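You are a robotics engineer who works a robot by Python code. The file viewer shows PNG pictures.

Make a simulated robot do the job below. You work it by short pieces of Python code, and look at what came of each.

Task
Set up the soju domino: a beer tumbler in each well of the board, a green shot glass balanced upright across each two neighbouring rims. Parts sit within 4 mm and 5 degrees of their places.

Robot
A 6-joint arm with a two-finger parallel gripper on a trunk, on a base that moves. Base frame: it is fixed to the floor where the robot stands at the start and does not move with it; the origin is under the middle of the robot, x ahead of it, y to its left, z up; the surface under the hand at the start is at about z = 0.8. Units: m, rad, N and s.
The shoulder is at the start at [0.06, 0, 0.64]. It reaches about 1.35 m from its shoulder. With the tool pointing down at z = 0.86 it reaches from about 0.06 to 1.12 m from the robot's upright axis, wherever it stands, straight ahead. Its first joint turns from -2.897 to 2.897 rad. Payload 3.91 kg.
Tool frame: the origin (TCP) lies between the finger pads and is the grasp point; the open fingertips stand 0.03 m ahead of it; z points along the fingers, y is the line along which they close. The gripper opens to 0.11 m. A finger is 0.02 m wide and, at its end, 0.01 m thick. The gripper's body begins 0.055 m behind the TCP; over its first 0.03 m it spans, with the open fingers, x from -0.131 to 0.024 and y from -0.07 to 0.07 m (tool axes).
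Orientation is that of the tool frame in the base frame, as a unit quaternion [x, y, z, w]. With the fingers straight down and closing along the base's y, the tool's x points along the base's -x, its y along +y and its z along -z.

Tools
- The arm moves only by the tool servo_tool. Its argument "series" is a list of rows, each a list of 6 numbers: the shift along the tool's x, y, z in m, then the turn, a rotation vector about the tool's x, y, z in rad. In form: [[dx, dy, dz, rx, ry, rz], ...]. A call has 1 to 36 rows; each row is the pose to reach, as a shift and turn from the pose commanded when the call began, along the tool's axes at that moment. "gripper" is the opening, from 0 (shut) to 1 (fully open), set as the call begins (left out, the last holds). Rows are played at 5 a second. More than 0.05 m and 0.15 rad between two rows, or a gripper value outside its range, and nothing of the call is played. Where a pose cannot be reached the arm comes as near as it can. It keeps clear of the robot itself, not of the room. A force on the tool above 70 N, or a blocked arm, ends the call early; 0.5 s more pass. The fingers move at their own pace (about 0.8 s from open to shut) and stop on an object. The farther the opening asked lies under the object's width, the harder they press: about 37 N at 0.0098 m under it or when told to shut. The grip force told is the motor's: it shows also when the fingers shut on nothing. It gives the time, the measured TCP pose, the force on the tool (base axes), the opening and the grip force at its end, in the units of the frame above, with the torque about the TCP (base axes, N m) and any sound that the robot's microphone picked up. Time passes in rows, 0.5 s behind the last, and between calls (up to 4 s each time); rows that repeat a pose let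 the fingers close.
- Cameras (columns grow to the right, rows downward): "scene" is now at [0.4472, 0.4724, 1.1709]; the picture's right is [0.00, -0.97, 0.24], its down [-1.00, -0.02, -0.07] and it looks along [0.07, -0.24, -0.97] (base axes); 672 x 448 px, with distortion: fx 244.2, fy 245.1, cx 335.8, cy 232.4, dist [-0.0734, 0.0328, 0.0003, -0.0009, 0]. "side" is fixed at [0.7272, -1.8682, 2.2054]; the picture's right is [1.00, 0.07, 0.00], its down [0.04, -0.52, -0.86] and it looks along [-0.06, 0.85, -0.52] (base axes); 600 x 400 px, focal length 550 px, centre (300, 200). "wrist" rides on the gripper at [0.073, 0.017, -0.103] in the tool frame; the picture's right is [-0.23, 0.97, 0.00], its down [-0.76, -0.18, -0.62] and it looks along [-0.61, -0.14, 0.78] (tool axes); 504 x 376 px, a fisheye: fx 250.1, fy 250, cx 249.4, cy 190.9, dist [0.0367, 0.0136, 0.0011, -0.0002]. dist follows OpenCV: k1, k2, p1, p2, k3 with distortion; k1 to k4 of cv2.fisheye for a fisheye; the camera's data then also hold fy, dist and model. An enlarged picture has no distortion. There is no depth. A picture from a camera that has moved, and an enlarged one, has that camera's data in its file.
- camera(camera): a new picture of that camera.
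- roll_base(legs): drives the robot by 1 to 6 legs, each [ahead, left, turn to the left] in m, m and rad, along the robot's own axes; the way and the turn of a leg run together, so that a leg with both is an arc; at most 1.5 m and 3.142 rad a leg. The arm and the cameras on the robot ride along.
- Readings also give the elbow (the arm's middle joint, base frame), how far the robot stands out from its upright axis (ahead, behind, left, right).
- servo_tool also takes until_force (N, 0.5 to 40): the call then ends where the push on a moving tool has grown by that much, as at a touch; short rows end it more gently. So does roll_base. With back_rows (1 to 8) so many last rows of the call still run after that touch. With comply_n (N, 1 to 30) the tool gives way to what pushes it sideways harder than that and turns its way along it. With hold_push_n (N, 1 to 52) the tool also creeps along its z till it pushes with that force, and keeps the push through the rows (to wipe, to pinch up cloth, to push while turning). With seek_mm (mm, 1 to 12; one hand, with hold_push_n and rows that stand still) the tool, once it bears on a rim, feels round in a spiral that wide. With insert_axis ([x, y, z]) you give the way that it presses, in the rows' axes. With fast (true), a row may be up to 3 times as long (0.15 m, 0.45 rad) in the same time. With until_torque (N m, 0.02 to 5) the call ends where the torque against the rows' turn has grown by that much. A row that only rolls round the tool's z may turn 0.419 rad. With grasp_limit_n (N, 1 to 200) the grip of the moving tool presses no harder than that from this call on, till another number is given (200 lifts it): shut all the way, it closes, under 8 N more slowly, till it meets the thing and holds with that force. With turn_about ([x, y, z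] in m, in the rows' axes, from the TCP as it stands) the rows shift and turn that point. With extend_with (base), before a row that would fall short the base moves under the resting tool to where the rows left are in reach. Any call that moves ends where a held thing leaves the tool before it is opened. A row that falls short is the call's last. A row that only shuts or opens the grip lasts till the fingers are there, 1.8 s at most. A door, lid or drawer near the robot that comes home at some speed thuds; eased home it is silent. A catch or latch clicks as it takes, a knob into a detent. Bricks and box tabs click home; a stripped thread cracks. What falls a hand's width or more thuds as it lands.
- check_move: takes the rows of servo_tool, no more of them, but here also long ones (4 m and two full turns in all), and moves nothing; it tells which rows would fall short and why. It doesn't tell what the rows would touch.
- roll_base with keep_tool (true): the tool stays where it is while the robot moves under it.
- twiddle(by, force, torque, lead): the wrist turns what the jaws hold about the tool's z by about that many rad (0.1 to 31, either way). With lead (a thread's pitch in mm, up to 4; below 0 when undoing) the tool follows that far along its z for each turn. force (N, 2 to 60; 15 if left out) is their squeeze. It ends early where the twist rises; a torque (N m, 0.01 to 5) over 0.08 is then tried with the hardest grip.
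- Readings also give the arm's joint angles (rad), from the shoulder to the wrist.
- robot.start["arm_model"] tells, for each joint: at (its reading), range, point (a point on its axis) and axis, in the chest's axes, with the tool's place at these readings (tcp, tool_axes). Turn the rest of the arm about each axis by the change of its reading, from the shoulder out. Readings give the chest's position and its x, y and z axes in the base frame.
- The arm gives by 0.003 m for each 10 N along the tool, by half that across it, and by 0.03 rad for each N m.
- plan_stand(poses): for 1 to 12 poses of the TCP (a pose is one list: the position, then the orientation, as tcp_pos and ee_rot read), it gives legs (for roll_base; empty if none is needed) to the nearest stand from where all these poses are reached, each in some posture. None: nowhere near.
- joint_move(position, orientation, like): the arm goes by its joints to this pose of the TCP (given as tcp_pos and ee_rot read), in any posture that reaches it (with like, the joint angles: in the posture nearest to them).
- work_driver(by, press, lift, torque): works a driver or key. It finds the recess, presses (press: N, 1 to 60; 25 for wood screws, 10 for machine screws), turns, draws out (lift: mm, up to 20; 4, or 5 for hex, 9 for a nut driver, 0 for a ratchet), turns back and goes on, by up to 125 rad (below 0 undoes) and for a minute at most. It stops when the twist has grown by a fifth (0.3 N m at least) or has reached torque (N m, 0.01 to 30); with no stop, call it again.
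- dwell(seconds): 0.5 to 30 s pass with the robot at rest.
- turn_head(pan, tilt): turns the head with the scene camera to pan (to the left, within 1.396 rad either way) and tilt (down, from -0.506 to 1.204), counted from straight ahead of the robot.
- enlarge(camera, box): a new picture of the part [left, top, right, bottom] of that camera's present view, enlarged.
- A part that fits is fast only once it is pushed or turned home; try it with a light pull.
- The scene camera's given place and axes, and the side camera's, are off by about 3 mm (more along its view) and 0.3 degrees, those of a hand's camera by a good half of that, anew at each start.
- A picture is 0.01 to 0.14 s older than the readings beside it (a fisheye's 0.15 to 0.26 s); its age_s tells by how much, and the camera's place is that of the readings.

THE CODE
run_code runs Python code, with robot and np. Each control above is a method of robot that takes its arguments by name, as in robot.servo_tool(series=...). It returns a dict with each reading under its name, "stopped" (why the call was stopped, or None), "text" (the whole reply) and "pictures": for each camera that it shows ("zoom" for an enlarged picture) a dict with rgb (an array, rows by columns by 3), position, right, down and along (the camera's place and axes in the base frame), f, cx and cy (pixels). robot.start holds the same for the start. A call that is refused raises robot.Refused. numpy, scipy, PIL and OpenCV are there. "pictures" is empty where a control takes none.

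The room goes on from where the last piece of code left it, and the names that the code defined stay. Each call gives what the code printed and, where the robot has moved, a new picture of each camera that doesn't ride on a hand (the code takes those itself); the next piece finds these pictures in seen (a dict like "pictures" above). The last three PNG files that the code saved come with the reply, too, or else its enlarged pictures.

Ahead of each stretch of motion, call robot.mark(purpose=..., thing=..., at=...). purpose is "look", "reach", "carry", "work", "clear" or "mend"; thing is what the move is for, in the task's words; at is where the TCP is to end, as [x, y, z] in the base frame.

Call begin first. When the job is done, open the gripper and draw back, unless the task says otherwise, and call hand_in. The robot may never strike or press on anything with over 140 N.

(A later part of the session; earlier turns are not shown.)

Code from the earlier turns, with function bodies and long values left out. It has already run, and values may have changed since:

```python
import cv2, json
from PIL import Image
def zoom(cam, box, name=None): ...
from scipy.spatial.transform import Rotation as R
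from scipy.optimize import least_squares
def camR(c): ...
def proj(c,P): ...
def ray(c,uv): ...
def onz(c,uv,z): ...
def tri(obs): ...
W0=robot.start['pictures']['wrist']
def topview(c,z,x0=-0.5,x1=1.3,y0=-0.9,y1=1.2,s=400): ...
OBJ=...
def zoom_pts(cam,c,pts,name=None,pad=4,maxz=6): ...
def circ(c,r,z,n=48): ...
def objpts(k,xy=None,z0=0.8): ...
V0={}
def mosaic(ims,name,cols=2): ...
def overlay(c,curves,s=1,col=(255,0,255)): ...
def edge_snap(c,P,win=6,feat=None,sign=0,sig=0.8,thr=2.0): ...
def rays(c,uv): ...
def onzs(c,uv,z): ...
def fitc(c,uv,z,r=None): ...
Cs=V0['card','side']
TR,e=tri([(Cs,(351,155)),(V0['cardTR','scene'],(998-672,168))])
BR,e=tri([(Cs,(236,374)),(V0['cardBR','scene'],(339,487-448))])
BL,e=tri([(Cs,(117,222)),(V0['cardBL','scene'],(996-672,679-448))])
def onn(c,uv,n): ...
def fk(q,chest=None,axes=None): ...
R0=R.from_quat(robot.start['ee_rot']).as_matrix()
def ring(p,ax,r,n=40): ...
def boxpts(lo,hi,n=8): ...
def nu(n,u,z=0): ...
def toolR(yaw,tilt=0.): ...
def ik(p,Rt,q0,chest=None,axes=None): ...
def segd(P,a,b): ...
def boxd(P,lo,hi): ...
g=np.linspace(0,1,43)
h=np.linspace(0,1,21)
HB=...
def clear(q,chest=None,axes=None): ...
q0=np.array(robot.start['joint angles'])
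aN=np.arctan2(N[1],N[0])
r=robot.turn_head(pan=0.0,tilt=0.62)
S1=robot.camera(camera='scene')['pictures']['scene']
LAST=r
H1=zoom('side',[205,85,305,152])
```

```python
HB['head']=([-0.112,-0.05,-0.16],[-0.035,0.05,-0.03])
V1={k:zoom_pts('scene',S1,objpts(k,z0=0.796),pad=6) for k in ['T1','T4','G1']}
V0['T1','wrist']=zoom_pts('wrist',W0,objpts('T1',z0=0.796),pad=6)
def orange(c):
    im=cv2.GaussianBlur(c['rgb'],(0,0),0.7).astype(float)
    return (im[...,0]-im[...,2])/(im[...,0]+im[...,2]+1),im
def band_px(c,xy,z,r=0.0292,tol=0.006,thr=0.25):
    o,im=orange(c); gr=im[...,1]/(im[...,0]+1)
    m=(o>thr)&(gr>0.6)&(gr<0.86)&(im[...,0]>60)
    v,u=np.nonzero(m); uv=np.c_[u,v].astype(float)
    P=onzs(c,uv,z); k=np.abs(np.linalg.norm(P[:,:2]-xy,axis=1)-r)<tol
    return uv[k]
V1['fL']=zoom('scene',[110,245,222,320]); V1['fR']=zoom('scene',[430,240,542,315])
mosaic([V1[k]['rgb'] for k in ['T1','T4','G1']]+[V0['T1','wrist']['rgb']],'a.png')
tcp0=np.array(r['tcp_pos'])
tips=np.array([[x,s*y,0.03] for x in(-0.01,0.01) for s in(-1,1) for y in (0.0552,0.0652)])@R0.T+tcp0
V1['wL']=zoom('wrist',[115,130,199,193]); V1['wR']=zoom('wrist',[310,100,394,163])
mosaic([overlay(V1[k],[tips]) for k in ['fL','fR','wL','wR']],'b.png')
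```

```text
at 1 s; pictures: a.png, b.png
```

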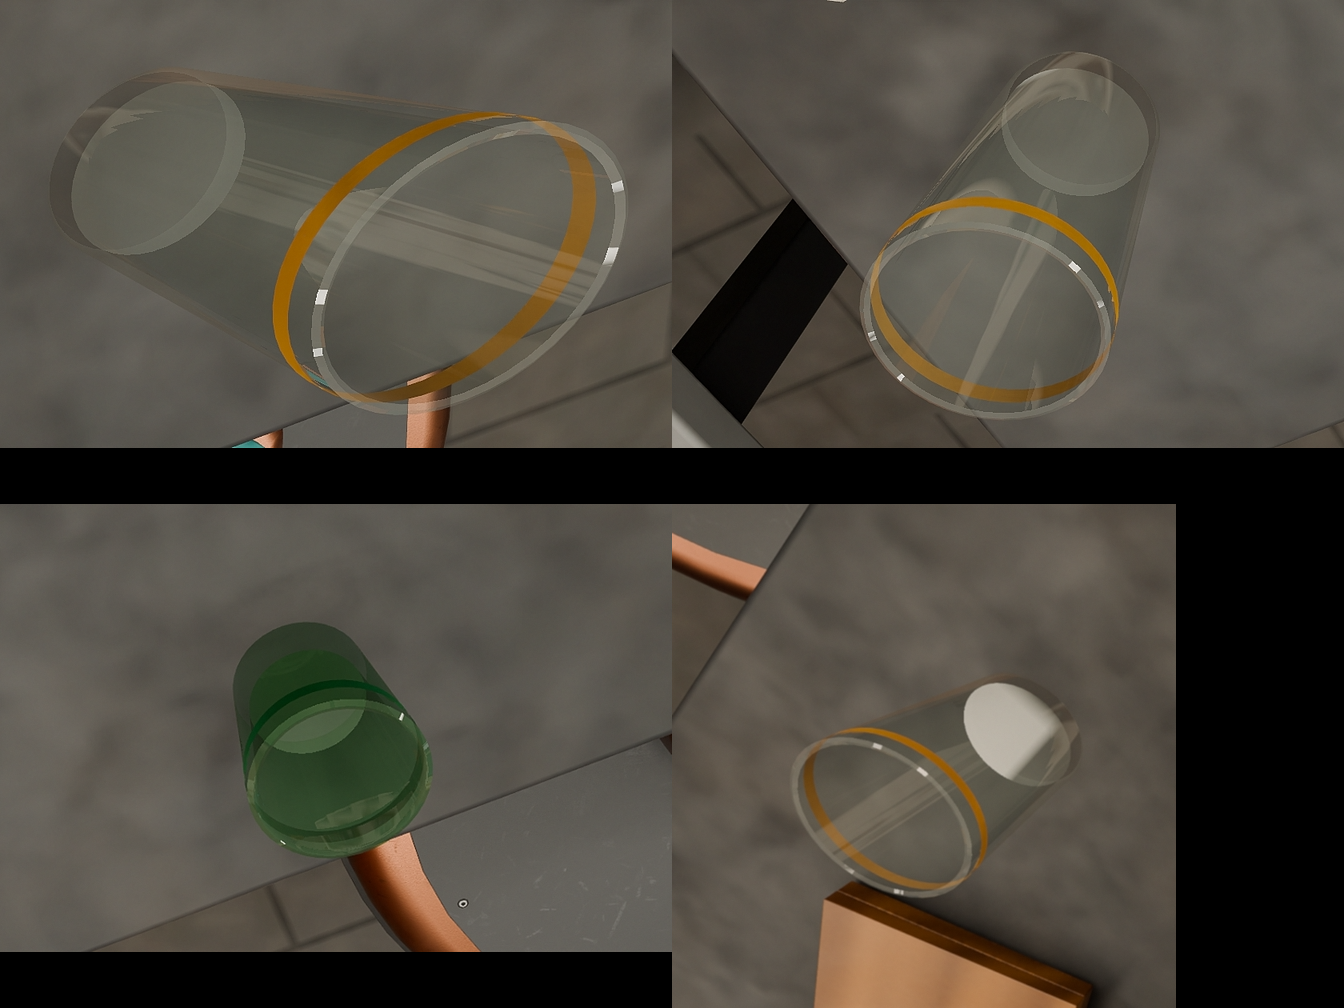

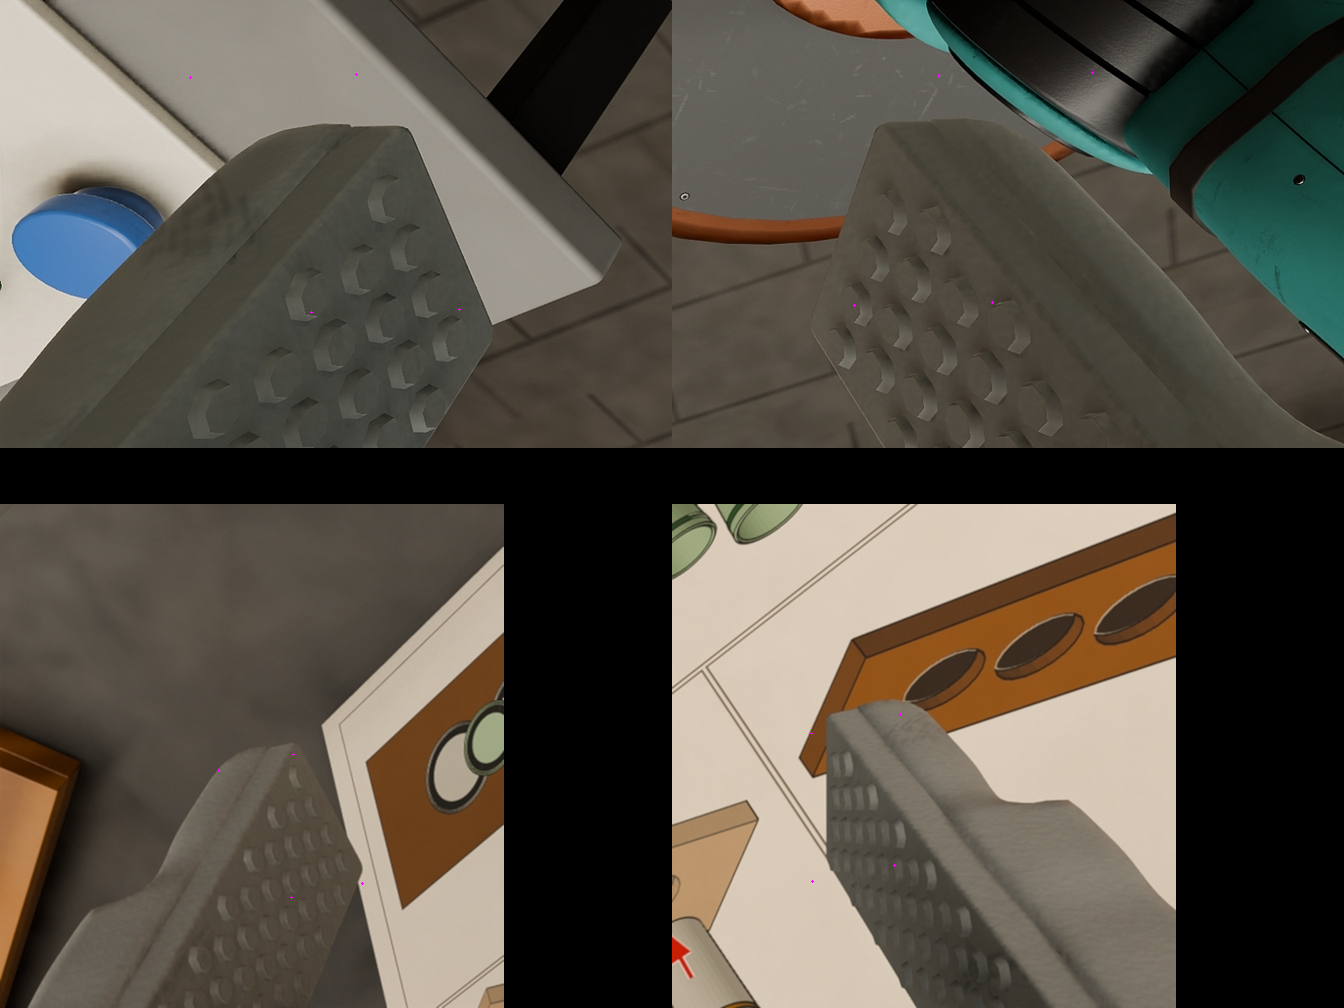

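```python
PAR={}; PRI={}
def par(k,v,s=None):
    if k not in PAR:
        PAR[k]=np.atleast_1d(np.array(v,float))
        if s is not None: PRI[k]=(PAR[k].copy(),np.broadcast_to(s,PAR[k].shape).astype(float))
for k,s in dict(scene=1,side=1,wrist=0.6).items(): par('c_'+k,np.zeros(6),np.array([.003,.003,.005,.005,.005,.005])*s)
def corr(c,cam,stop=None,Pm=None):
    Pm=PAR if Pm is None else Pm
    e=Pm['c_'+cam]; M=camR(c).T
    pos=c['position']+M@e[:3]; M=M@R.from_rotvec(e[3:]).as_matrix()
    if stop is not None and 's_'+stop in Pm:
        s=Pm['s_'+stop]; Q=R.from_rotvec(s[3:]).as_matrix(); t=STOP[stop][0]
        pos=t+Q@(pos-t)+s[:3]; M=Q@M
    d=dict(c); d['position']=pos; d['right'],d['down'],d['along']=M.T
    return d
STOP={}
def add_stop(name,r,k=1):
    STOP[name]=(np.array(r['tcp_pos']),R.from_quat(r['ee_rot']).as_matrix())
    par('s_'+name,np.zeros(6),k*np.array([.0003]*3+[.001]*3))
add_stop('0',robot.start,2); add_stop('1',r)
par('zt',0.797,0.01); par('Tband',[0.094,0.0292],0.02); par('Trim',[0.107,0.030],0.02); par('Tbase',0.0245,0.01); par('Tfloor',[0.008,0.022],0.01)
par('Grim',[0.053,0.0235],0.02); par('Gbase',0.0185,0.01)
par('board',[0.527,0.033,np.radians(-44.2),0.063,0.817,0.0266],1)
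par('tip',[0.0097,0.0556,0.030],[0.0005,0.0007,0.001])
for k,v in OBJ.items(): par(k,v,0.05)
def wellxy(i,Pm=None):
    b=(PAR if Pm is None else Pm)['board']; return b[:2]+(i-1.5)*b[3]*np.array([np.cos(b[2]),np.sin(b[2])])
def cdef(name,part,Pm=None):
    Pm=PAR if Pm is None else Pm
    if name=='well': return wellxy(part,Pm),Pm['board'][5],Pm['board'][4]
    z0=Pm[name][2] if len(Pm[name])>2 else Pm['zt'][0]; s=Pm[name[0]+part]
    return (Pm[name][:2],s[0],z0) if part=='base' else (Pm[name][:2],s[1],z0+s[0])
OBS=[]; PTS=[]; TIPS=[]
def add_c(c,cam,stop,name,part,uv,n=40):
    uv=np.array(uv,float)
    if len(uv)<5: print('few',name,part,cam); return
    OBS.append((c,cam,stop,name,part,uv))
def resid(Pm,verbose=False):
    out=[]
    for c,cam,stop,name,part,uv in OBS:
        cc=corr(c,cam,stop,Pm); xy,rr,z=cdef(name,part,Pm)
        P=onzs(cc,uv,z); e=np.linalg.norm(P[:,:2]-xy,axis=1)-rr
        s=(0.0002 if cam=='side' else 0.0001)*np.sqrt(len(uv)/3)
        out.append(e/s)
        if verbose: print(cam,stop,name,part,len(uv),'mean %.2f rms %.2f mm'%(e.mean()*1e3,np.sqrt((e**2).mean())*1e3))
    for c,cam,stop,name,uv in PTS:
        cc=corr(c,cam,stop,Pm); P=Pm[name]; e=(proj(cc,P)[0]-uv)/c['f']*((P-cc['position'])@cc['along'])
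        out.append(e/(0.0008 if cam=='side' else 0.0004))
        if verbose: print(cam,stop,name,e*1e3)
    for c,cam,stop,sg,uv in TIPS:
        cc=corr(c,cam,None,Pm); t,Q=STOP[stop]; P=t+Q@(Pm['tip']*sg); e=(proj(cc,P)[0]-uv)/c['f']*((P-cc['position'])@cc['along'])
        out.append(e/0.0005)
        if verbose: print('tip',cam,sg,e*1e3)
    for k,(m,s) in PRI.items(): out.append((Pm[k]-m)/s)
    return np.concatenate(out)
SIG={}
def solve(keys=None):
    ks=list(PAR) if keys is None else keys; x0=np.concatenate([PAR[k] for k in ks]); cut=np.cumsum([len(PAR[k]) for k in ks])[:-1]
    un=lambda x:{**PAR,**dict(zip(ks,np.split(x,cut)))}
    s=least_squares(lambda x:resid(un(x)),x0,x_scale=0.001,max_nfev=12)
    PAR.update(un(s.x)); SIG.update(dict(zip(ks,np.split(np.sqrt(np.diag(np.linalg.inv(s.jac.T@s.jac))),cut)))); return s.cost
def band_line(c,xy,z,r=0.0292,nb=36):
    """centre line of the orange band, as pixels"""
    xy=np.array(xy)
    for tol in (0.010,0.006,0.005):
        uv=band_px(c,xy,z,r,tol)
        if len(uv)<30: return np.zeros((0,2))
        P=onzs(c,uv,z)[:,:2]-xy; a=np.arctan2(P[:,1],P[:,0]); rad=np.linalg.norm(P,axis=1); b=((a+np.pi)/(2*np.pi)*nb).astype(int)
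        Q=np.array([[*(xy+rad[b==i].mean()*np.array([np.cos(a[b==i].mean()),np.sin(a[b==i].mean())])),z] for i in range(nb) if (b==i).sum()>=5])
        px=proj(c,Q); x,e=fitc(c,px,z,r if len(Q)<20 else None); xy=x[:2]
    d=np.linalg.norm(Q[:,:2]-xy,axis=1); d=np.abs(d-np.median(d))
    return px[d<max(4*e,0.0003)]
def add_band(c,cam,stop,name):
    xy,rr,z=cdef(name,'band'); uv=band_line(corr(c,cam,stop),xy,z,rr); add_c(c,cam,stop,name,'band',uv); return uv
def snap_circle(c,xy,rr,z,wins=(8,4,3),feat=None,sign=0,n=72,sel=None,thr=1.0,fixr=False):
    x=np.r_[xy,rr]
    for win in wins:
        P=circ(x[:2],x[2],z,n); uv,idx=edge_snap(c,P,win,feat,sign,thr=thr)
        if sel is not None and len(uv): uv=uv[sel(P[idx])]
        if len(uv)<5: return np.zeros((0,2)),x
        x,e=fitc(c,uv,z,rr if fixr else None)
        if fixr: x[2]=rr
    d=np.abs(np.linalg.norm(onzs(c,uv,z)[:,:2]-x[:2],axis=1)-x[2])
    return uv[d<max(4*e,0.0003)],x
def add_well(c,cam,stop,i,wins=(10,4,3)):
    uv,x=snap_circle(corr(c,cam,stop),*cdef('well',i),wins,lambda im:im[...,0],+1,thr=4); add_c(c,cam,stop,'well',i,uv); return uv
for i in range(4):
    add_well(V0['B','side'],'side',None,i); add_well(V0['W01' if i<2 else 'W23','scene'],'scene','0',i)
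ims=[]
for k in ['T1','T2','T3','T4']:
    uv=add_band(V0[k,'side'],'side',None,k)
ims.append(overlay(V0['T4','side'],[uv]))
for c,cam,st,k in [(V0['T1','scene'],'scene','0','T1'),(V0['T2','scene'],'scene','0','T2'),(V0['T3','scene'],'scene','0','T3'),(V1['T1'],'scene','1','T1'),(V1['T4'],'scene','1','T4'),(V0['T1','wrist'],'wrist','1','T1')]:
    uv=add_band(c,cam,st,k); ims.append(overlay(c,[uv]))
par('TR',TR,0.05); par('BR',BR,0.05); par('BL',BL,0.05)
PTS+=[(Cs,'side',None,'TR',(351,155)),(V0['cardTR','scene'],'scene','0','TR',(326,168)),(Cs,'side',None,'BR',(236,374)),(V0['cardBR','scene'],'scene','0','BR',(339,39)),(V1['wL'],'wrist','1','BR',(321,221)),
      (Cs,'side',None,'BL',(117,222)),(V0['cardBL','scene'],'scene','0','BL',(324,231))]
for k,cam,sg,uv in [('fL','scene',(-1,1,1),(408,127)),('fL','scene',(1,1,1),(494,329)),('fR','scene',(-1,-1,1),(205,125)),('fR','scene',(1,-1,1),(139,328)),
                    ('wL','wrist',(1,-1,1),(295,239)),('wL','wrist',(-1,-1,1),(363,366)),('wR','wrist',(1,1,1),(156,210)),('wR','wrist',(-1,1,1),(156,361))]:
    TIPS.append((V1[k],cam,'1',np.array(sg),uv))
print(solve()); resid(PAR,True)
for k in PAR: print(k,PAR[k],SIG[k])
mosaic(ims[:6],'a.png')
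```

```text
48.68996102307478
side None well 0 72 mean -0.13 rms 0.23 mm
scene 0 well 0 70 mean 0.05 rms 0.13 mm
side None well 1 66 mean -0.15 rms 0.22 mm
scene 0 well 1 71 mean 0.04 rms 0.13 mm
side None well 2 70 mean -0.15 rms 0.22 mm
scene 0 well 2 70 mean 0.04 rms 0.14 mm
side None well 3 67 mean -0.14 rms 0.19 mm
scene 0 well 3 72 mean 0.01 rms 0.13 mm
side None T1 band 25 mean 0.01 rms 0.15 mm
side None T2 band 29 mean -0.04 rms 0.21 mm
side None T3 band 27 mean -0.09 rms 0.17 mm
side None T4 band 27 mean -0.06 rms 0.32 mm
scene 0 T1 band 33 mean -0.00 rms 0.08 mm
scene 0 T2 band 22 mean -0.00 rms 0.07 mm
scene 0 T3 band 16 mean 0.03 rms 0.14 mm
scene 1 T1 band 35 mean 0.02 rms 0.09 mm
scene 1 T4 band 36 mean 0.04 rms 0.09 mm
wrist 1 T1 band 36 mean -0.04 rms 0.11 mm
side None TR [-2.2912  1.8825]
scene 0 TR [-0.1399 -0.5869]
side None BR [-1.2203  0.031 ]
scene 0 BR [-0.0209 -0.269 ]
wrist 1 BR [0.0253 0.0258]
side None BL [-0.7881 -0.5019]
scene 0 BL [-0.001  -0.1905]
tip scene [-1  1  1] [-0.233 -0.226]
tip scene [1 1 1] [-0.0608  0.3392]
tip scene [-1 -1  1] [ 0.2453 -0.1244]
tip scene [ 1 -1  1] [-0.1394  0.005 ]
tip wrist [ 1 -1  1] [ 0.0799 -0.0092]
tip wrist [-1 -1  1] [-0.0343 -0.0413]
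tip wrist [1 1 1] [-0.1146  0.3954]
tip wrist [-1  1  1] [-0.1668 -0.224 ]
c_scene [ 0.0001 -0.0039 -0.0053 -0.0001  0.0046 -0.    ] [0.0003 0.0005 0.0008 0.0017 0.0013 0.0013]
c_side [ 0.0004 -0.0013  0.0018 -0.0004  0.0011  0.002 ] [0.0026 0.0017 0.0048 0.0005 0.001  0.0007]
c_wrist [-0.0009  0.0012  0.0019  0.0004 -0.0003  0.0014] [0.0004 0.0006 0.001  0.0021 0.0019 0.0018]
s_0 [ 0.0004 -0.0001 -0.0001 -0.      0.0009 -0.0008] [0.0005 0.0004 0.0004 0.0012 0.0015 0.0011]
s_1 [-0.0001  0.      0.      0.     -0.0001  0.0001] [0.0003 0.0003 0.0003 0.0009 0.0009 0.0009]
zt [0.7985] [0.0089]
Tband [0.1001 0.0297] [0.009  0.0001]
Trim [0.107 0.03 ] [0.02 0.02]
Tbase [0.0245] [0.01]
Tfloor [0.008 0.022] [0.01 0.01]
Grim [0.053  0.0235] [0.02 0.02]
Gbase [0.0185] [0.01]
board [ 0.5305  0.0285 -0.7736  0.0629  0.8215  0.0267] [0.0007 0.001  0.0014 0.0001 0.0011 0.0001]
tip [0.0097 0.0555 0.0307] [0.0002 0.0003 0.0008]
T1 [0.323  0.2342] [0.0005 0.0006]
T2 [0.6669 0.444 ] [0.0008 0.0006]
T3 [0.706  0.2403] [0.0008 0.0008]
T4 [0.2103 0.5958] [0.0007 0.0005]
G1 [0.203 0.406] [0.05 0.05]
G2 [0.652  0.5956] [0.05 0.05]
G3 [0.8055 0.3277] [0.05 0.05]
TR [0.5866 0.3633 1.064 ] [0.0009 0.0008 0.001 ]
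BR [0.4553 0.2908 0.8044] [0.0006 0.0007 0.0013]
BL [0.2536 0.6583 0.8033] [0.0009 0.001  0.0016]
at 1 s; pictures: a.png
```

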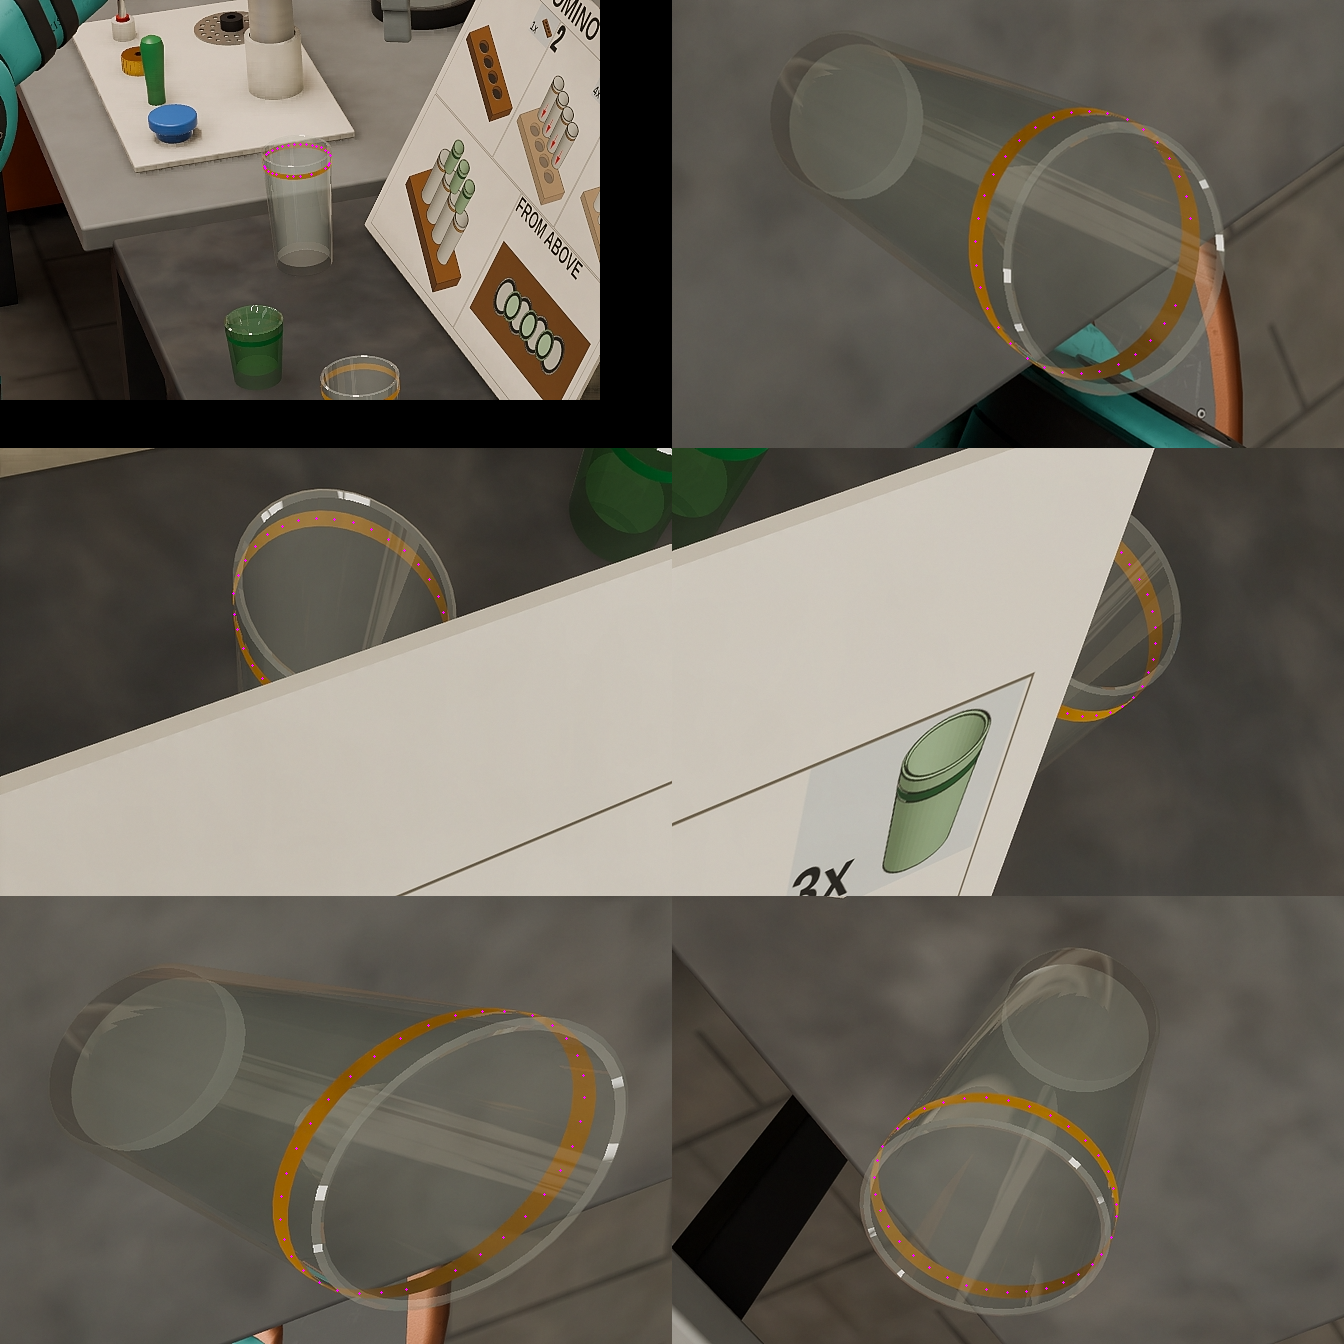

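```python
n0=len(OBS)
add_c(V1['T1'],'scene','1','T1','rim',[(311,340),(325,275),(380,195),(450,143),(548,121),(600,140),(628,200),(615,268),(560,345),(480,400),(405,415),(340,392)])
add_c(V1['T1'],'scene','1','T1','base',[(50,185),(60,143),(100,95),(150,71),(62,228),(228,135),(218,170),(185,215)])
add_c(V1['T1'],'scene','1','T1','floor',[(71,200),(90,140),(150,90),(200,82),(245,145),(220,205),(170,243),(120,254)])
par('Gfloor',[0.012,0.016],0.01)
add_c(V1['G1'],'scene','1','G1','rim',np.array([(247,790),(270,735),(350,699),(410,718),(432,768),(400,830),(325,858),(268,836)])-[0,504])
add_c(V0['G1','scene'],'scene','0','G1','base',np.array([(235,670),(243,632),(275,594),(316,581),(345,588),(366,608)])-[0,448])
add_c(V0['G1','scene'],'scene','0','G1','rim',np.array([(245,825),(262,768),(310,717),(365,702),(420,722),(450,795),(440,848),(400,893)])-[0,448])
add_c(V0['G1','side'],'side',None,'G1','rim',[(273,178),(283,165),(302,161),(322,165),(331,176),(321,189),(302,193),(282,189)])
add_c(V0['G3','side'],'side',None,'G3','rim',np.array([(944,179),(954,166),(973,162),(993,166),(1003,179),(993,191),(973,195),(953,190)])-[672,0])
add_c(V0['G3','scene'],'scene','0','G3','rim',np.array([(953,555),(970,508),(1015,491),(1070,510),(1108,560),(1112,610),(1090,647),(1052,658),(1000,642),(962,597)])-[672,448])
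add_c(V0['G2','scene'],'scene','0','G2','rim',[(193,162),(215,102),(295,70),(375,90),(430,142),(445,195),(420,256),(340,286),(270,269),(212,220)])
print(solve())
hand=OBS[n0:]; del OBS[n0:]
green=lambda im:(im[...,1]-0.5*(im[...,0]+im[...,2]))*3
def near_side(c,xy,lim=0.0):
    d=c['position'][:2]-xy; d/=np.linalg.norm(d)
    return lambda P:((P[:,:2]-P[:,:2].mean(0)*0-xy)@d)/np.linalg.norm(P[:,:2]-xy,axis=1)>lim
ims=[]
for c,cam,st,k in [(V0['T1','scene'],'scene','0','T1'),(V1['T1'],'scene','1','T1'),(V1['T4'],'scene','1','T4')]:
    cc=corr(c,cam,st); cur=[]
    for part,sg,sel in [('rim',-1,None),('floor',-1,None),('base',0,near_side(cc,PAR[k],0.1))]:
        uv,x=snap_circle(cc,*cdef(k,part),(4,3),None,sg,sel=sel,thr=0.6); add_c(c,cam,st,k,part,uv); cur.append(uv)
    ims.append(overlay(c,cur))
OBS+=[h for h in hand if h[3][0]=='G']
print(solve())
for k in PAR: print(k,PAR[k],SIG[k])
for k,c,st in [('G1',V1['G1'],'1'),('G2',V0['G2','scene'],'0'),('G3',V0['G3','scene'],'0')]:
    ims.append(overlay(corr(c,'scene',st),[circ(*cdef(k,p)) for p in('rim','base','floor')]))
mosaic(ims,'a.png')
```

```text
268.7380583176616
242.68142921429177
c_scene [ 0.0001 -0.0041 -0.0051 -0.0009  0.005   0.0003] [0.0003 0.0005 0.0007 0.001  0.001  0.0012]
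c_side [ 0.0002 -0.0043  0.0042 -0.0014  0.001   0.0025] [0.0026 0.0014 0.0047 0.0004 0.001  0.0006]
c_wrist [-0.0009  0.0011  0.0021  0.0004 -0.0006  0.0012] [0.0004 0.0006 0.0009 0.002  0.0019 0.0018]
s_0 [ 0.0003 -0.0002 -0.      0.0005  0.0006 -0.001 ] [0.0005 0.0004 0.0004 0.0011 0.001  0.001 ]
s_1 [-0.0001  0.     -0.     -0.0002 -0.      0.0002] [0.0003 0.0003 0.0003 0.0009 0.0009 0.0009]
zt [0.7984] [0.0011]
Tband [0.1007 0.0296] [0.0002 0.0001]
Trim [0.11   0.0298] [0.0003 0.0001]
Tbase [0.0233] [0.0001]
Tfloor [0.0094 0.0225] [0.0002 0.0001]
Grim [0.0547 0.024 ] [0.0002 0.0001]
Gbase [0.0194] [0.0001]
board [ 0.5299  0.0293 -0.7739  0.0628  0.8221  0.0267] [0.0007 0.0009 0.0013 0.0001 0.001  0.0001]
tip [0.0097 0.0555 0.0308] [0.0002 0.0003 0.0007]
T1 [0.323  0.2346] [0.0005 0.0006]
T2 [0.6663 0.4437] [0.0007 0.0005]
T3 [0.7051 0.2406] [0.0008 0.0007]
T4 [0.2107 0.5955] [0.0006 0.0005]
G1 [0.2058 0.4033] [0.0006 0.0004]
G2 [0.656  0.5949] [0.0008 0.0006]
G3 [0.8101 0.3235] [0.0009 0.0007]
TR [0.586  0.3635 1.0643] [0.0008 0.0008 0.001 ]
BR [0.455 0.291 0.805] [0.0006 0.0007 0.0013]
BL [0.2536 0.6583 0.8034] [0.0009 0.0009 0.0016]
Gfloor [0.012 0.016] [0.01 0.01]
at 1 s; pictures: a.png
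```

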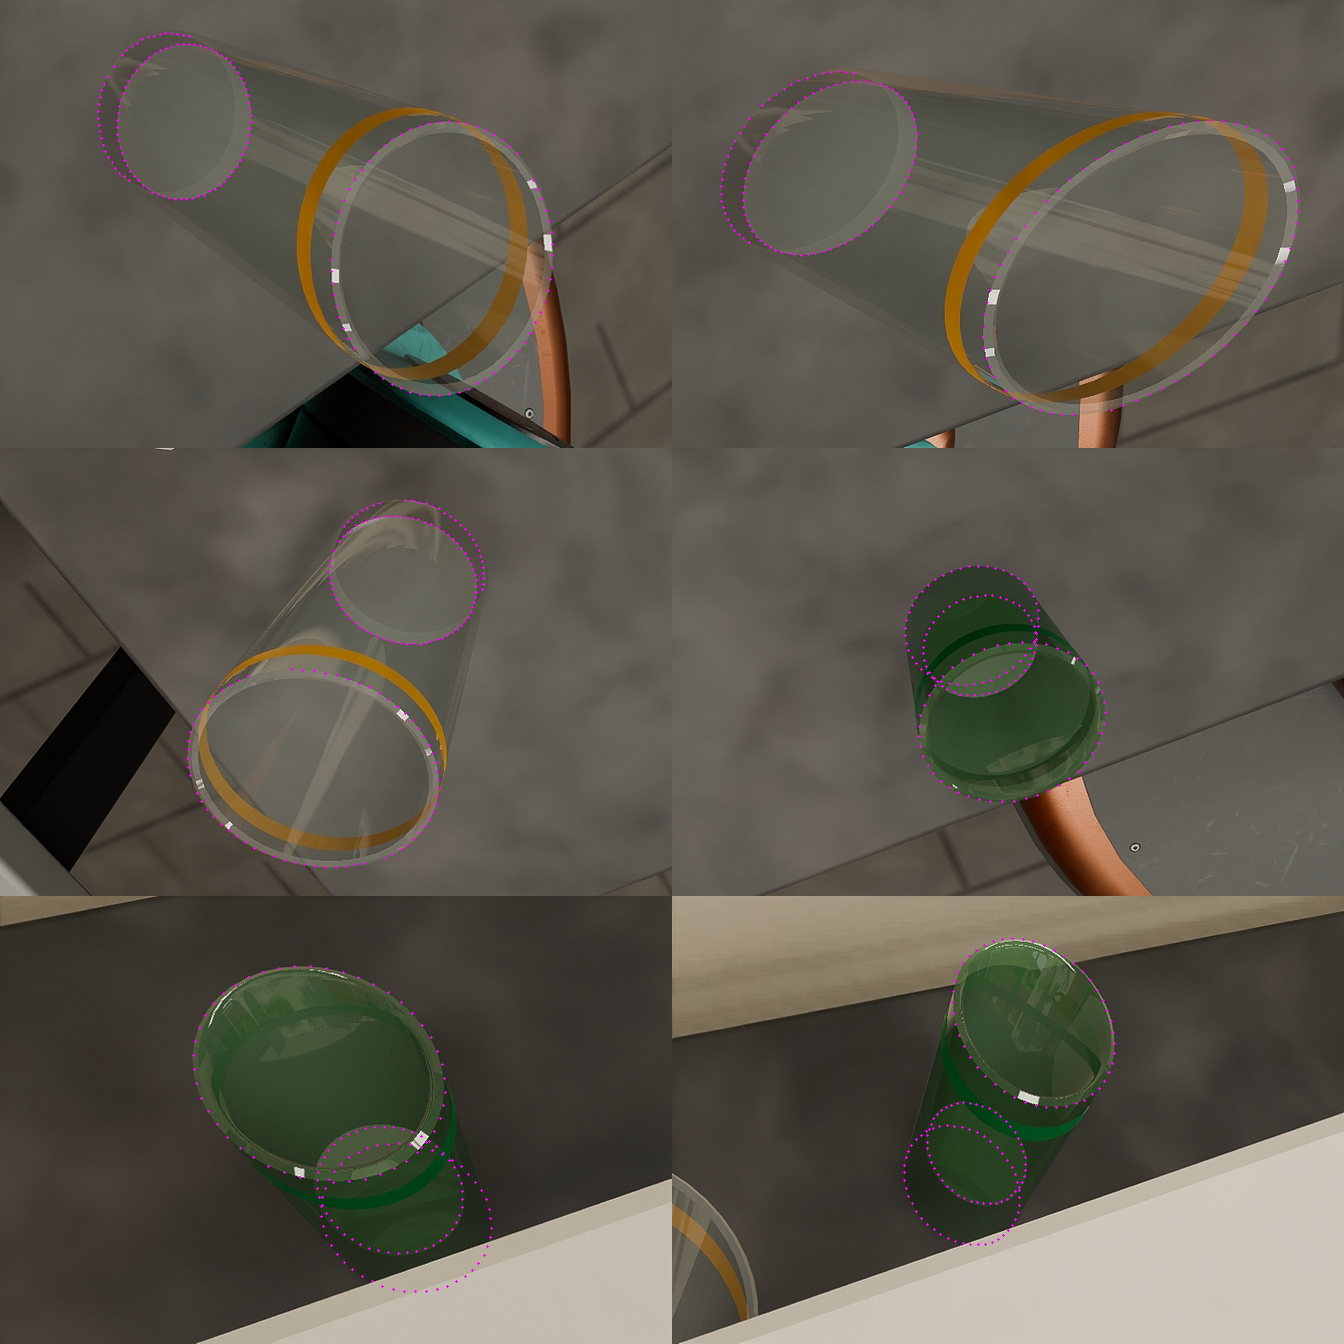

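```python
from scipy.spatial.transform import Slerp
TR,BR,BL=PAR['TR'],PAR['BR'],PAR['BL']
CARD=np.array([BR+(BL-BR)*a+(TR+[0.002,0.001,0.001]-BR)*b for a in g for b in h]) if False else np.array([BR+(BL-BR)*a+(TR+[0.002,0.001,0.001]-BR)*b for a in np.linspace(0,1,43) for b in np.linspace(0,1,21)])
F1=np.array([0.625,0.380,0.803]); F2=np.array([0.573,0.458,0.803])
CARD=np.vstack([CARD,[F1+(BL-BR)*a for a in np.linspace(0,1,20)],[F2+(BL-BR)*a+b*np.array([-0.07,-0.04,0.17]) for a in np.linspace(0,0.56,12) for b in np.linspace(0,1,8)]])
def pose(r=None):
    r=LAST if r is None else r
    return np.array(r['tcp_pos']),R.from_quat(r['ee_rot']).as_matrix()
def plan(wps,v=0.2,a=0.3,w=0.65,blend=0.05,start=None):
    p0,Q0=pose() if start is None else start
    L=v/w
    rv=[np.zeros(3)]
    for p,Q in wps: rv.append(R.from_matrix(Q@Q0.T).as_rotvec())
    X=np.c_[np.array([p0]+[np.array(p,float) for p,_ in wps]),np.array(rv)*L]
    bl=np.broadcast_to(blend,(max(len(X)-2,0),)) if len(X)>2 else []
    D=[X[0]]
    for i in range(1,len(X)-1):
        d1=X[i]-X[i-1]; d2=X[i+1]-X[i]; l1=np.linalg.norm(d1[:3]); l2=np.linalg.norm(d2[:3])
        b1=min(bl[i-1]/l1,0.95 if i==1 else 0.5); b2=min(bl[i-1]/l2,0.95 if i==len(X)-2 else 0.5)
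        A=X[i]-d1*b1; B=X[i]+d2*b2
        D+=list(np.linspace(D[-1],A,40)[1:]); D+=[(1-t)**2*A+2*t*(1-t)*X[i]+t*t*B for t in np.linspace(0,1,30)[1:]]
    D+=list(np.linspace(D[-1],X[-1],60)[1:]); D=np.array(D)
    dd=np.diff(D,axis=0); ds=np.maximum(np.maximum(np.linalg.norm(dd[:,:3],axis=1),np.linalg.norm(dd[:,3:],axis=1)),1e-9); s=np.r_[0,np.cumsum(ds)]
    tg=dd[:,:3]/ds[:,None]; kap=np.r_[0,np.linalg.norm(np.diff(tg,axis=0),axis=1)/(0.5*(ds[1:]+ds[:-1])),0]
    vv=np.minimum(v,np.sqrt(1.5*a/np.maximum(kap,1e-6))); vv[0]=vv[-1]=0
    for i in range(1,len(vv)): vv[i]=min(vv[i],np.sqrt(vv[i-1]**2+2*a*ds[i-1]))
    for i in range(len(vv)-2,-1,-1): vv[i]=min(vv[i],np.sqrt(vv[i+1]**2+2*0.6*a*ds[i]))
    t=np.r_[0,np.cumsum(2*ds/(vv[1:]+vv[:-1]))]; n=max(int(np.ceil(t[-1]/0.2)),1)
    ts=np.linspace(0,t[-1],n+1)[1:]; Y=np.array([np.interp(ts,t,D[:,j]) for j in range(6)]).T
    return [(y[:3],R.from_rotvec(y[3:]/L).as_matrix()@Q0) for y in Y]
def rows(tr,start=None):
    p0,Q0=pose() if start is None else start
    return [[float(x) for x in np.r_[Q0.T@(p-p0),R.from_matrix(Q0.T@Q).as_rotvec()]] for p,Q in tr]
WHERE={k:np.r_[PAR[k],0.80] for k in OBJ}
def cylpts(k,b):
    H,r0,r1=(0.109,0.024,0.03) if k[0]=='T' else (0.054,0.0194,0.024)
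    return np.vstack([circ(b[:2],r0+(r1-r0)*f,b[2]+H*f,24) for f in np.linspace(0,1,8)])
from scipy.spatial import cKDTree
def check(tr,held=None,off=None,skip=(),chest=None,axes=None,q=None,gap=0.11):
    q=np.array(LAST['joint angles']) if q is None else q; m={}
    chest=LAST['chest position'] if chest is None else chest
    if axes is None:
        hd=LAST['robot x, y, heading'][2]+0.002; axes=R.from_rotvec([0,0,hd]).as_matrix().T
    HB['fing']=([-0.011,-gap/2-0.016,-0.055],[0.011,gap/2+0.016,0.031])
    oth={k:cylpts(k,b) for k,b in WHERE.items() if k!=held and k not in skip}
    for i,(p,Q) in enumerate(tr):
        q,e=ik(p,Q,q,chest,axes); o=clear(q,chest,axes)
        for k,P in oth.items(): o['hand-'+k]=min(boxd((P-p)@Q,*b).min() for b in HB.values())
        if held:
            T=cKDTree(cylpts(held,p-[0,0,off]))
            o['held-card']=T.query(CARD)[0].min()
            for k,P in oth.items(): o['held-'+k]=T.query(P)[0].min()
        for k,v in o.items():
            if k not in m or v<m[k][0]: m[k]=(round(float(v),3),i)
    print(len(tr),'rows',{k:v for k,v in m.items() if v[0]<0.06},np.round(q,2)); return m
def go(tr,**kw):
    global LAST
    LAST=robot.servo_tool(series=rows(tr),**kw)
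    p,Q=pose(); print('t',LAST['time'],'stopped',LAST['stopped'],'tcp',p,'err mm',(p-tr[-1][0])*1e3,'rot err',R.from_matrix(Q@tr[-1][1].T).as_rotvec(),'F',LAST['wrist_force'],'gap',LAST['finger_gap'],LAST['grip_force'])
    ex=[l for l in LAST['text'].split('\n') if l.split(':')[0] not in robot.start]
    if ex: print(ex)
    return LAST
def mark(purpose,thing,at): robot.mark(purpose=purpose,thing=thing,at=[float(x) for x in at])
YAW=PAR['board'][2]+np.pi; QR=toolR(YAW)
ZG=0.900
xy=PAR['T4']
tr=plan([(np.r_[xy,1.02],QR),(np.r_[xy,ZG],QR)],blend=0.075)
m=check(tr,skip=['T4'])
print(robot.check_move(series=rows(tr))['text'])
if min(v[0] for v in m.values())>0.02:
    mark('reach','beer tumbler',tr[-1][0]); go(tr)
```

```text
13 rows {'hand-card': (0.031, 12)} [-1.32  0.06  0.    1.83  0.    1.26  2.1 ]
every row is in reach
t 5.2 stopped None tcp [0.2089 0.5949 0.903 ] err mm [-1.7585 -0.5768  3.    ] rot err [-0.0037  0.0015  0.0024] F [0.8, 0.2, 0.2] gap 0.1104 0.1
["joints allow a turn about the tool's z of: [0.873, -5.061]"]
at 5 s; pictures: scene, side
```

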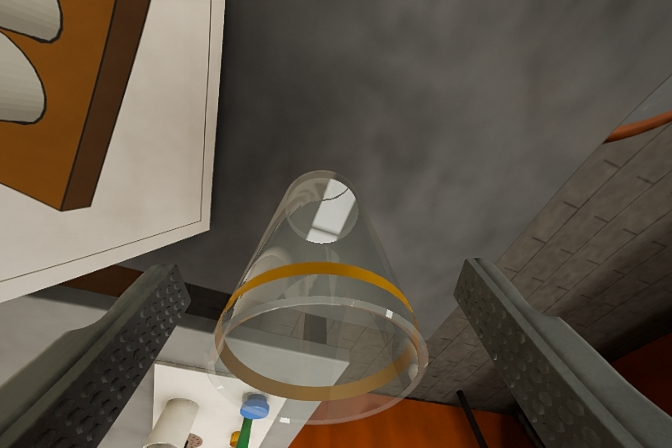

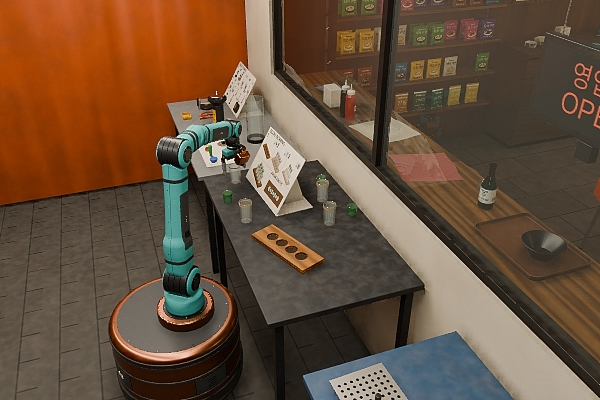

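```python
def snap(cam): return robot.camera(camera=cam)['pictures'][cam]
def ortho(M):
    u,_,vt=np.linalg.svd(M); return u@vt
Wm=V1['wL']; t1,Q1=STOP['1']
print('mount',Q1.T@(Wm['position']-t1),STOP['0'][1].T@(W0['position']-STOP['0'][0]))
MW=(Q1.T@(Wm['position']-t1),Q1.T@ortho(camR(Wm).T))
def pose_cam(W):
    Q=ortho(camR(W).T)@MW[1].T; return W['position']-Q@MW[0],Q
S=snap('scene'); W=snap('wrist')
p,Q=pose_cam(W); print(p,pose()[0],R.from_matrix(Q@QR.T).as_rotvec())
print(LAST['text'])
print(fk(LAST['joint angles'])[1])
def new_stop(name):
    global S,W
    S=snap('scene'); W=snap('wrist'); p,Q=pose_cam(W)
    add_stop(name,dict(tcp_pos=p,ee_rot=R.from_matrix(Q).as_quat())); return p,Q
new_stop('2')
zs=zoom_pts('scene',corr(S,'scene'),objpts('T4',PAR['T4']),pad=10); zw=zoom_pts('wrist',corr(W,'wrist'),objpts('T4',PAR['T4']),pad=10)
zb=zoom_pts('scene',corr(S,'scene'),circ(*cdef('T4','base')),pad=10); zc=zoom_pts('scene',corr(S,'scene'),PAR['BL'][None],pad=10)
cur=[circ(*cdef('T4',p)) for p in('rim','band','base','floor')]+[PAR['BL'][None]]
mosaic([overlay(corr(zs,'scene'),cur),overlay(corr(zw,'wrist'),cur),overlay(corr(zb,'scene'),cur),overlay(corr(zc,'scene'),cur)],'a.png')
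Image.fromarray(W['rgb']).save('b.png')
H2=zoom('side',[180,115,280,182]); Image.fromarray(cv2.resize(H2['rgb'],None,fx=2,fy=2,interpolation=cv2.INTER_CUBIC)).save('c.png')
```

```text
mount [ 0.075   0.0185 -0.1034] [ 0.0751  0.0185 -0.1034]
[0.2097 0.5928 0.903 ] [0.2089 0.5949 0.903 ] [-0.0043 -0.0011  0.0022]
time: 5.2
tcp_pos: [0.2089, 0.5949, 0.903]
ee_rot: [0.376, 0.926, -0.002, 0.0]
wrist_force: [0.8, 0.2, 0.2]
torque: [0.01, 0.02, 0.03]
finger_gap: 0.1104
grip_force: 0.1
joint angles: [-1.326, 0.049, 0.0, 1.826, 0.0, 1.267, 2.096]
elbow: [0.0789, 0.0724, 1.2272]
joints allow a turn about the tool's z of: [0.873, -5.061]
robot x, y, heading: [-0.0029, -0.0012, -0.002]
stands out: [0.311, 0.305, 0.685, 0.305]
chest position: [0.0612, 0.0006, 0.6394]
chest axes: [[1.0, 0.0, -0.0015], [0.0, 1.0, -0.0022], [0.0015, 0.0022, 1.0]]
head pan, tilt: [-0.03, 0.531]
[0.208  0.5917 0.9064]
at 5 s; pictures: a.png, b.png, c.png
```

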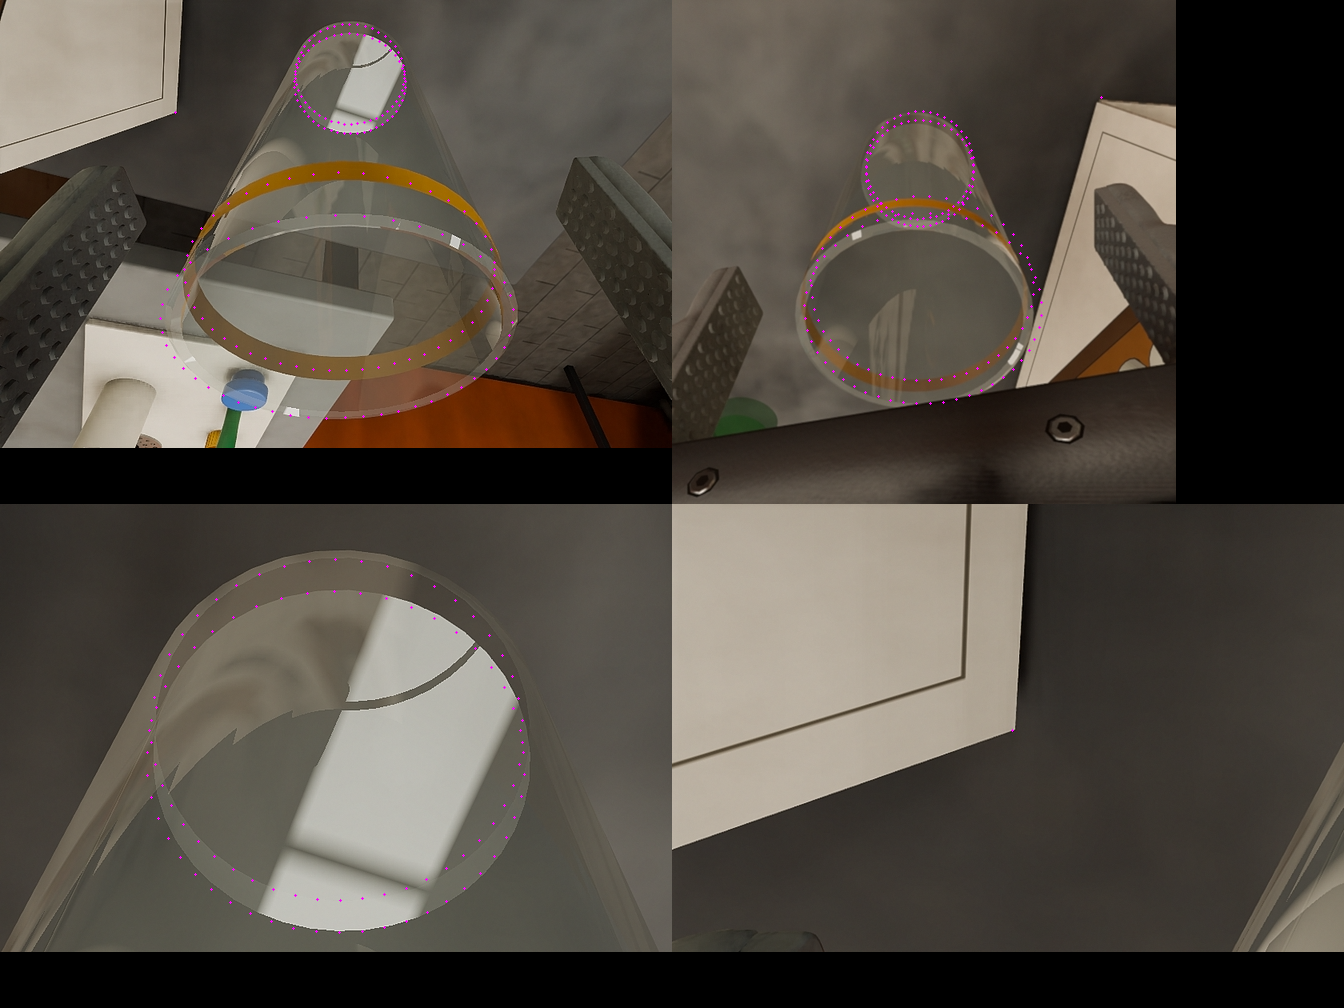

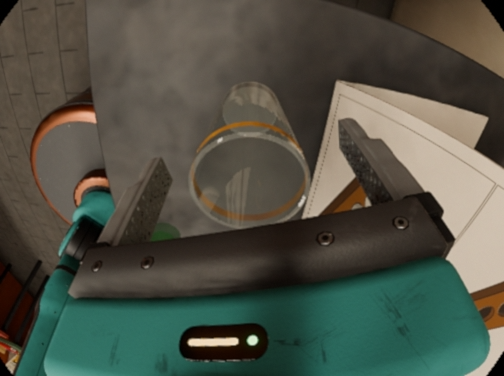

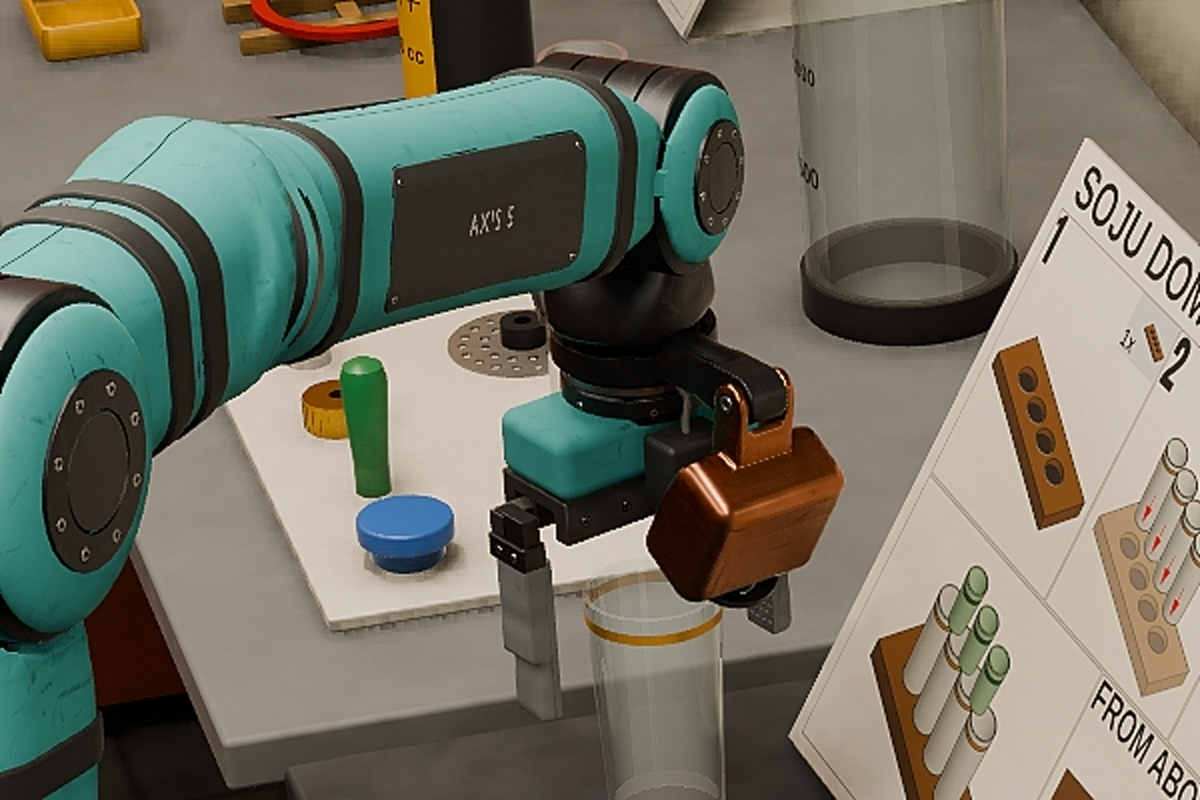

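```python
print(robot.camera(camera='wrist').keys(), LAST['pictures'].keys())
for k,v in LAST['pictures'].items(): print(k,v['position'],v['along'],v['right'])
print(S['position'],S['along'],S['right']); print(W['position'],W['along'],W['right'])
for nm,s_,w_,(t_,Q_) in [('1',S1,Wm,STOP['1']),('2',S,W,pose())]:
    print(nm,'scene in tool',Q_.T@(s_['position']-t_),'wrist in tool',Q_.T@(w_['position']-t_),'scene in wrist',camR(w_)@(s_['position']-w_['position']),R.from_matrix(ortho(camR(w_)@camR(s_).T)).as_rotvec())
    print('   ',Q_.T@s_['along'],Q_.T@s_['right'],Q_.T@w_['along'],Q_.T@w_['right'])
```

```text
dict_keys(['stopped', 'text', 'taken', 'pictures']) dict_keys([])
[0.2512 0.5506 0.9425] [-0.3821  0.3312 -0.8627] [-0.696  -0.7173  0.0329]
[0.1687 0.6589 1.0061] [ 0.3364 -0.5272 -0.7803] [ 0.8409  0.5412 -0.0032]
1 scene in tool [-0.0604 -0.0019 -0.0401] wrist in tool [ 0.075   0.0185 -0.1034] scene in wrist [0.0108 0.0675 0.1345] [-0.0179 -1.6434  2.4027]
    [ 0.5072 -0.027   0.8614] [-0.0019 -0.9996 -0.0302] [-0.6058 -0.1415  0.7829] [-0.2254  0.9743  0.0018]
2 scene in tool [-0.0613 -0.0024 -0.0394] wrist in tool [ 0.0733  0.0175 -0.1033] scene in wrist [0.011  0.0662 0.1345] [-0.0187 -1.6448  2.4023]
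    [ 0.5061 -0.0257  0.862 ] [-0.0011 -0.9996 -0.0292] [-0.6075 -0.1405  0.7817] [-0.2256  0.9742 -0.0001]
at 5 s; pictures: none, as the robot has not moved
```

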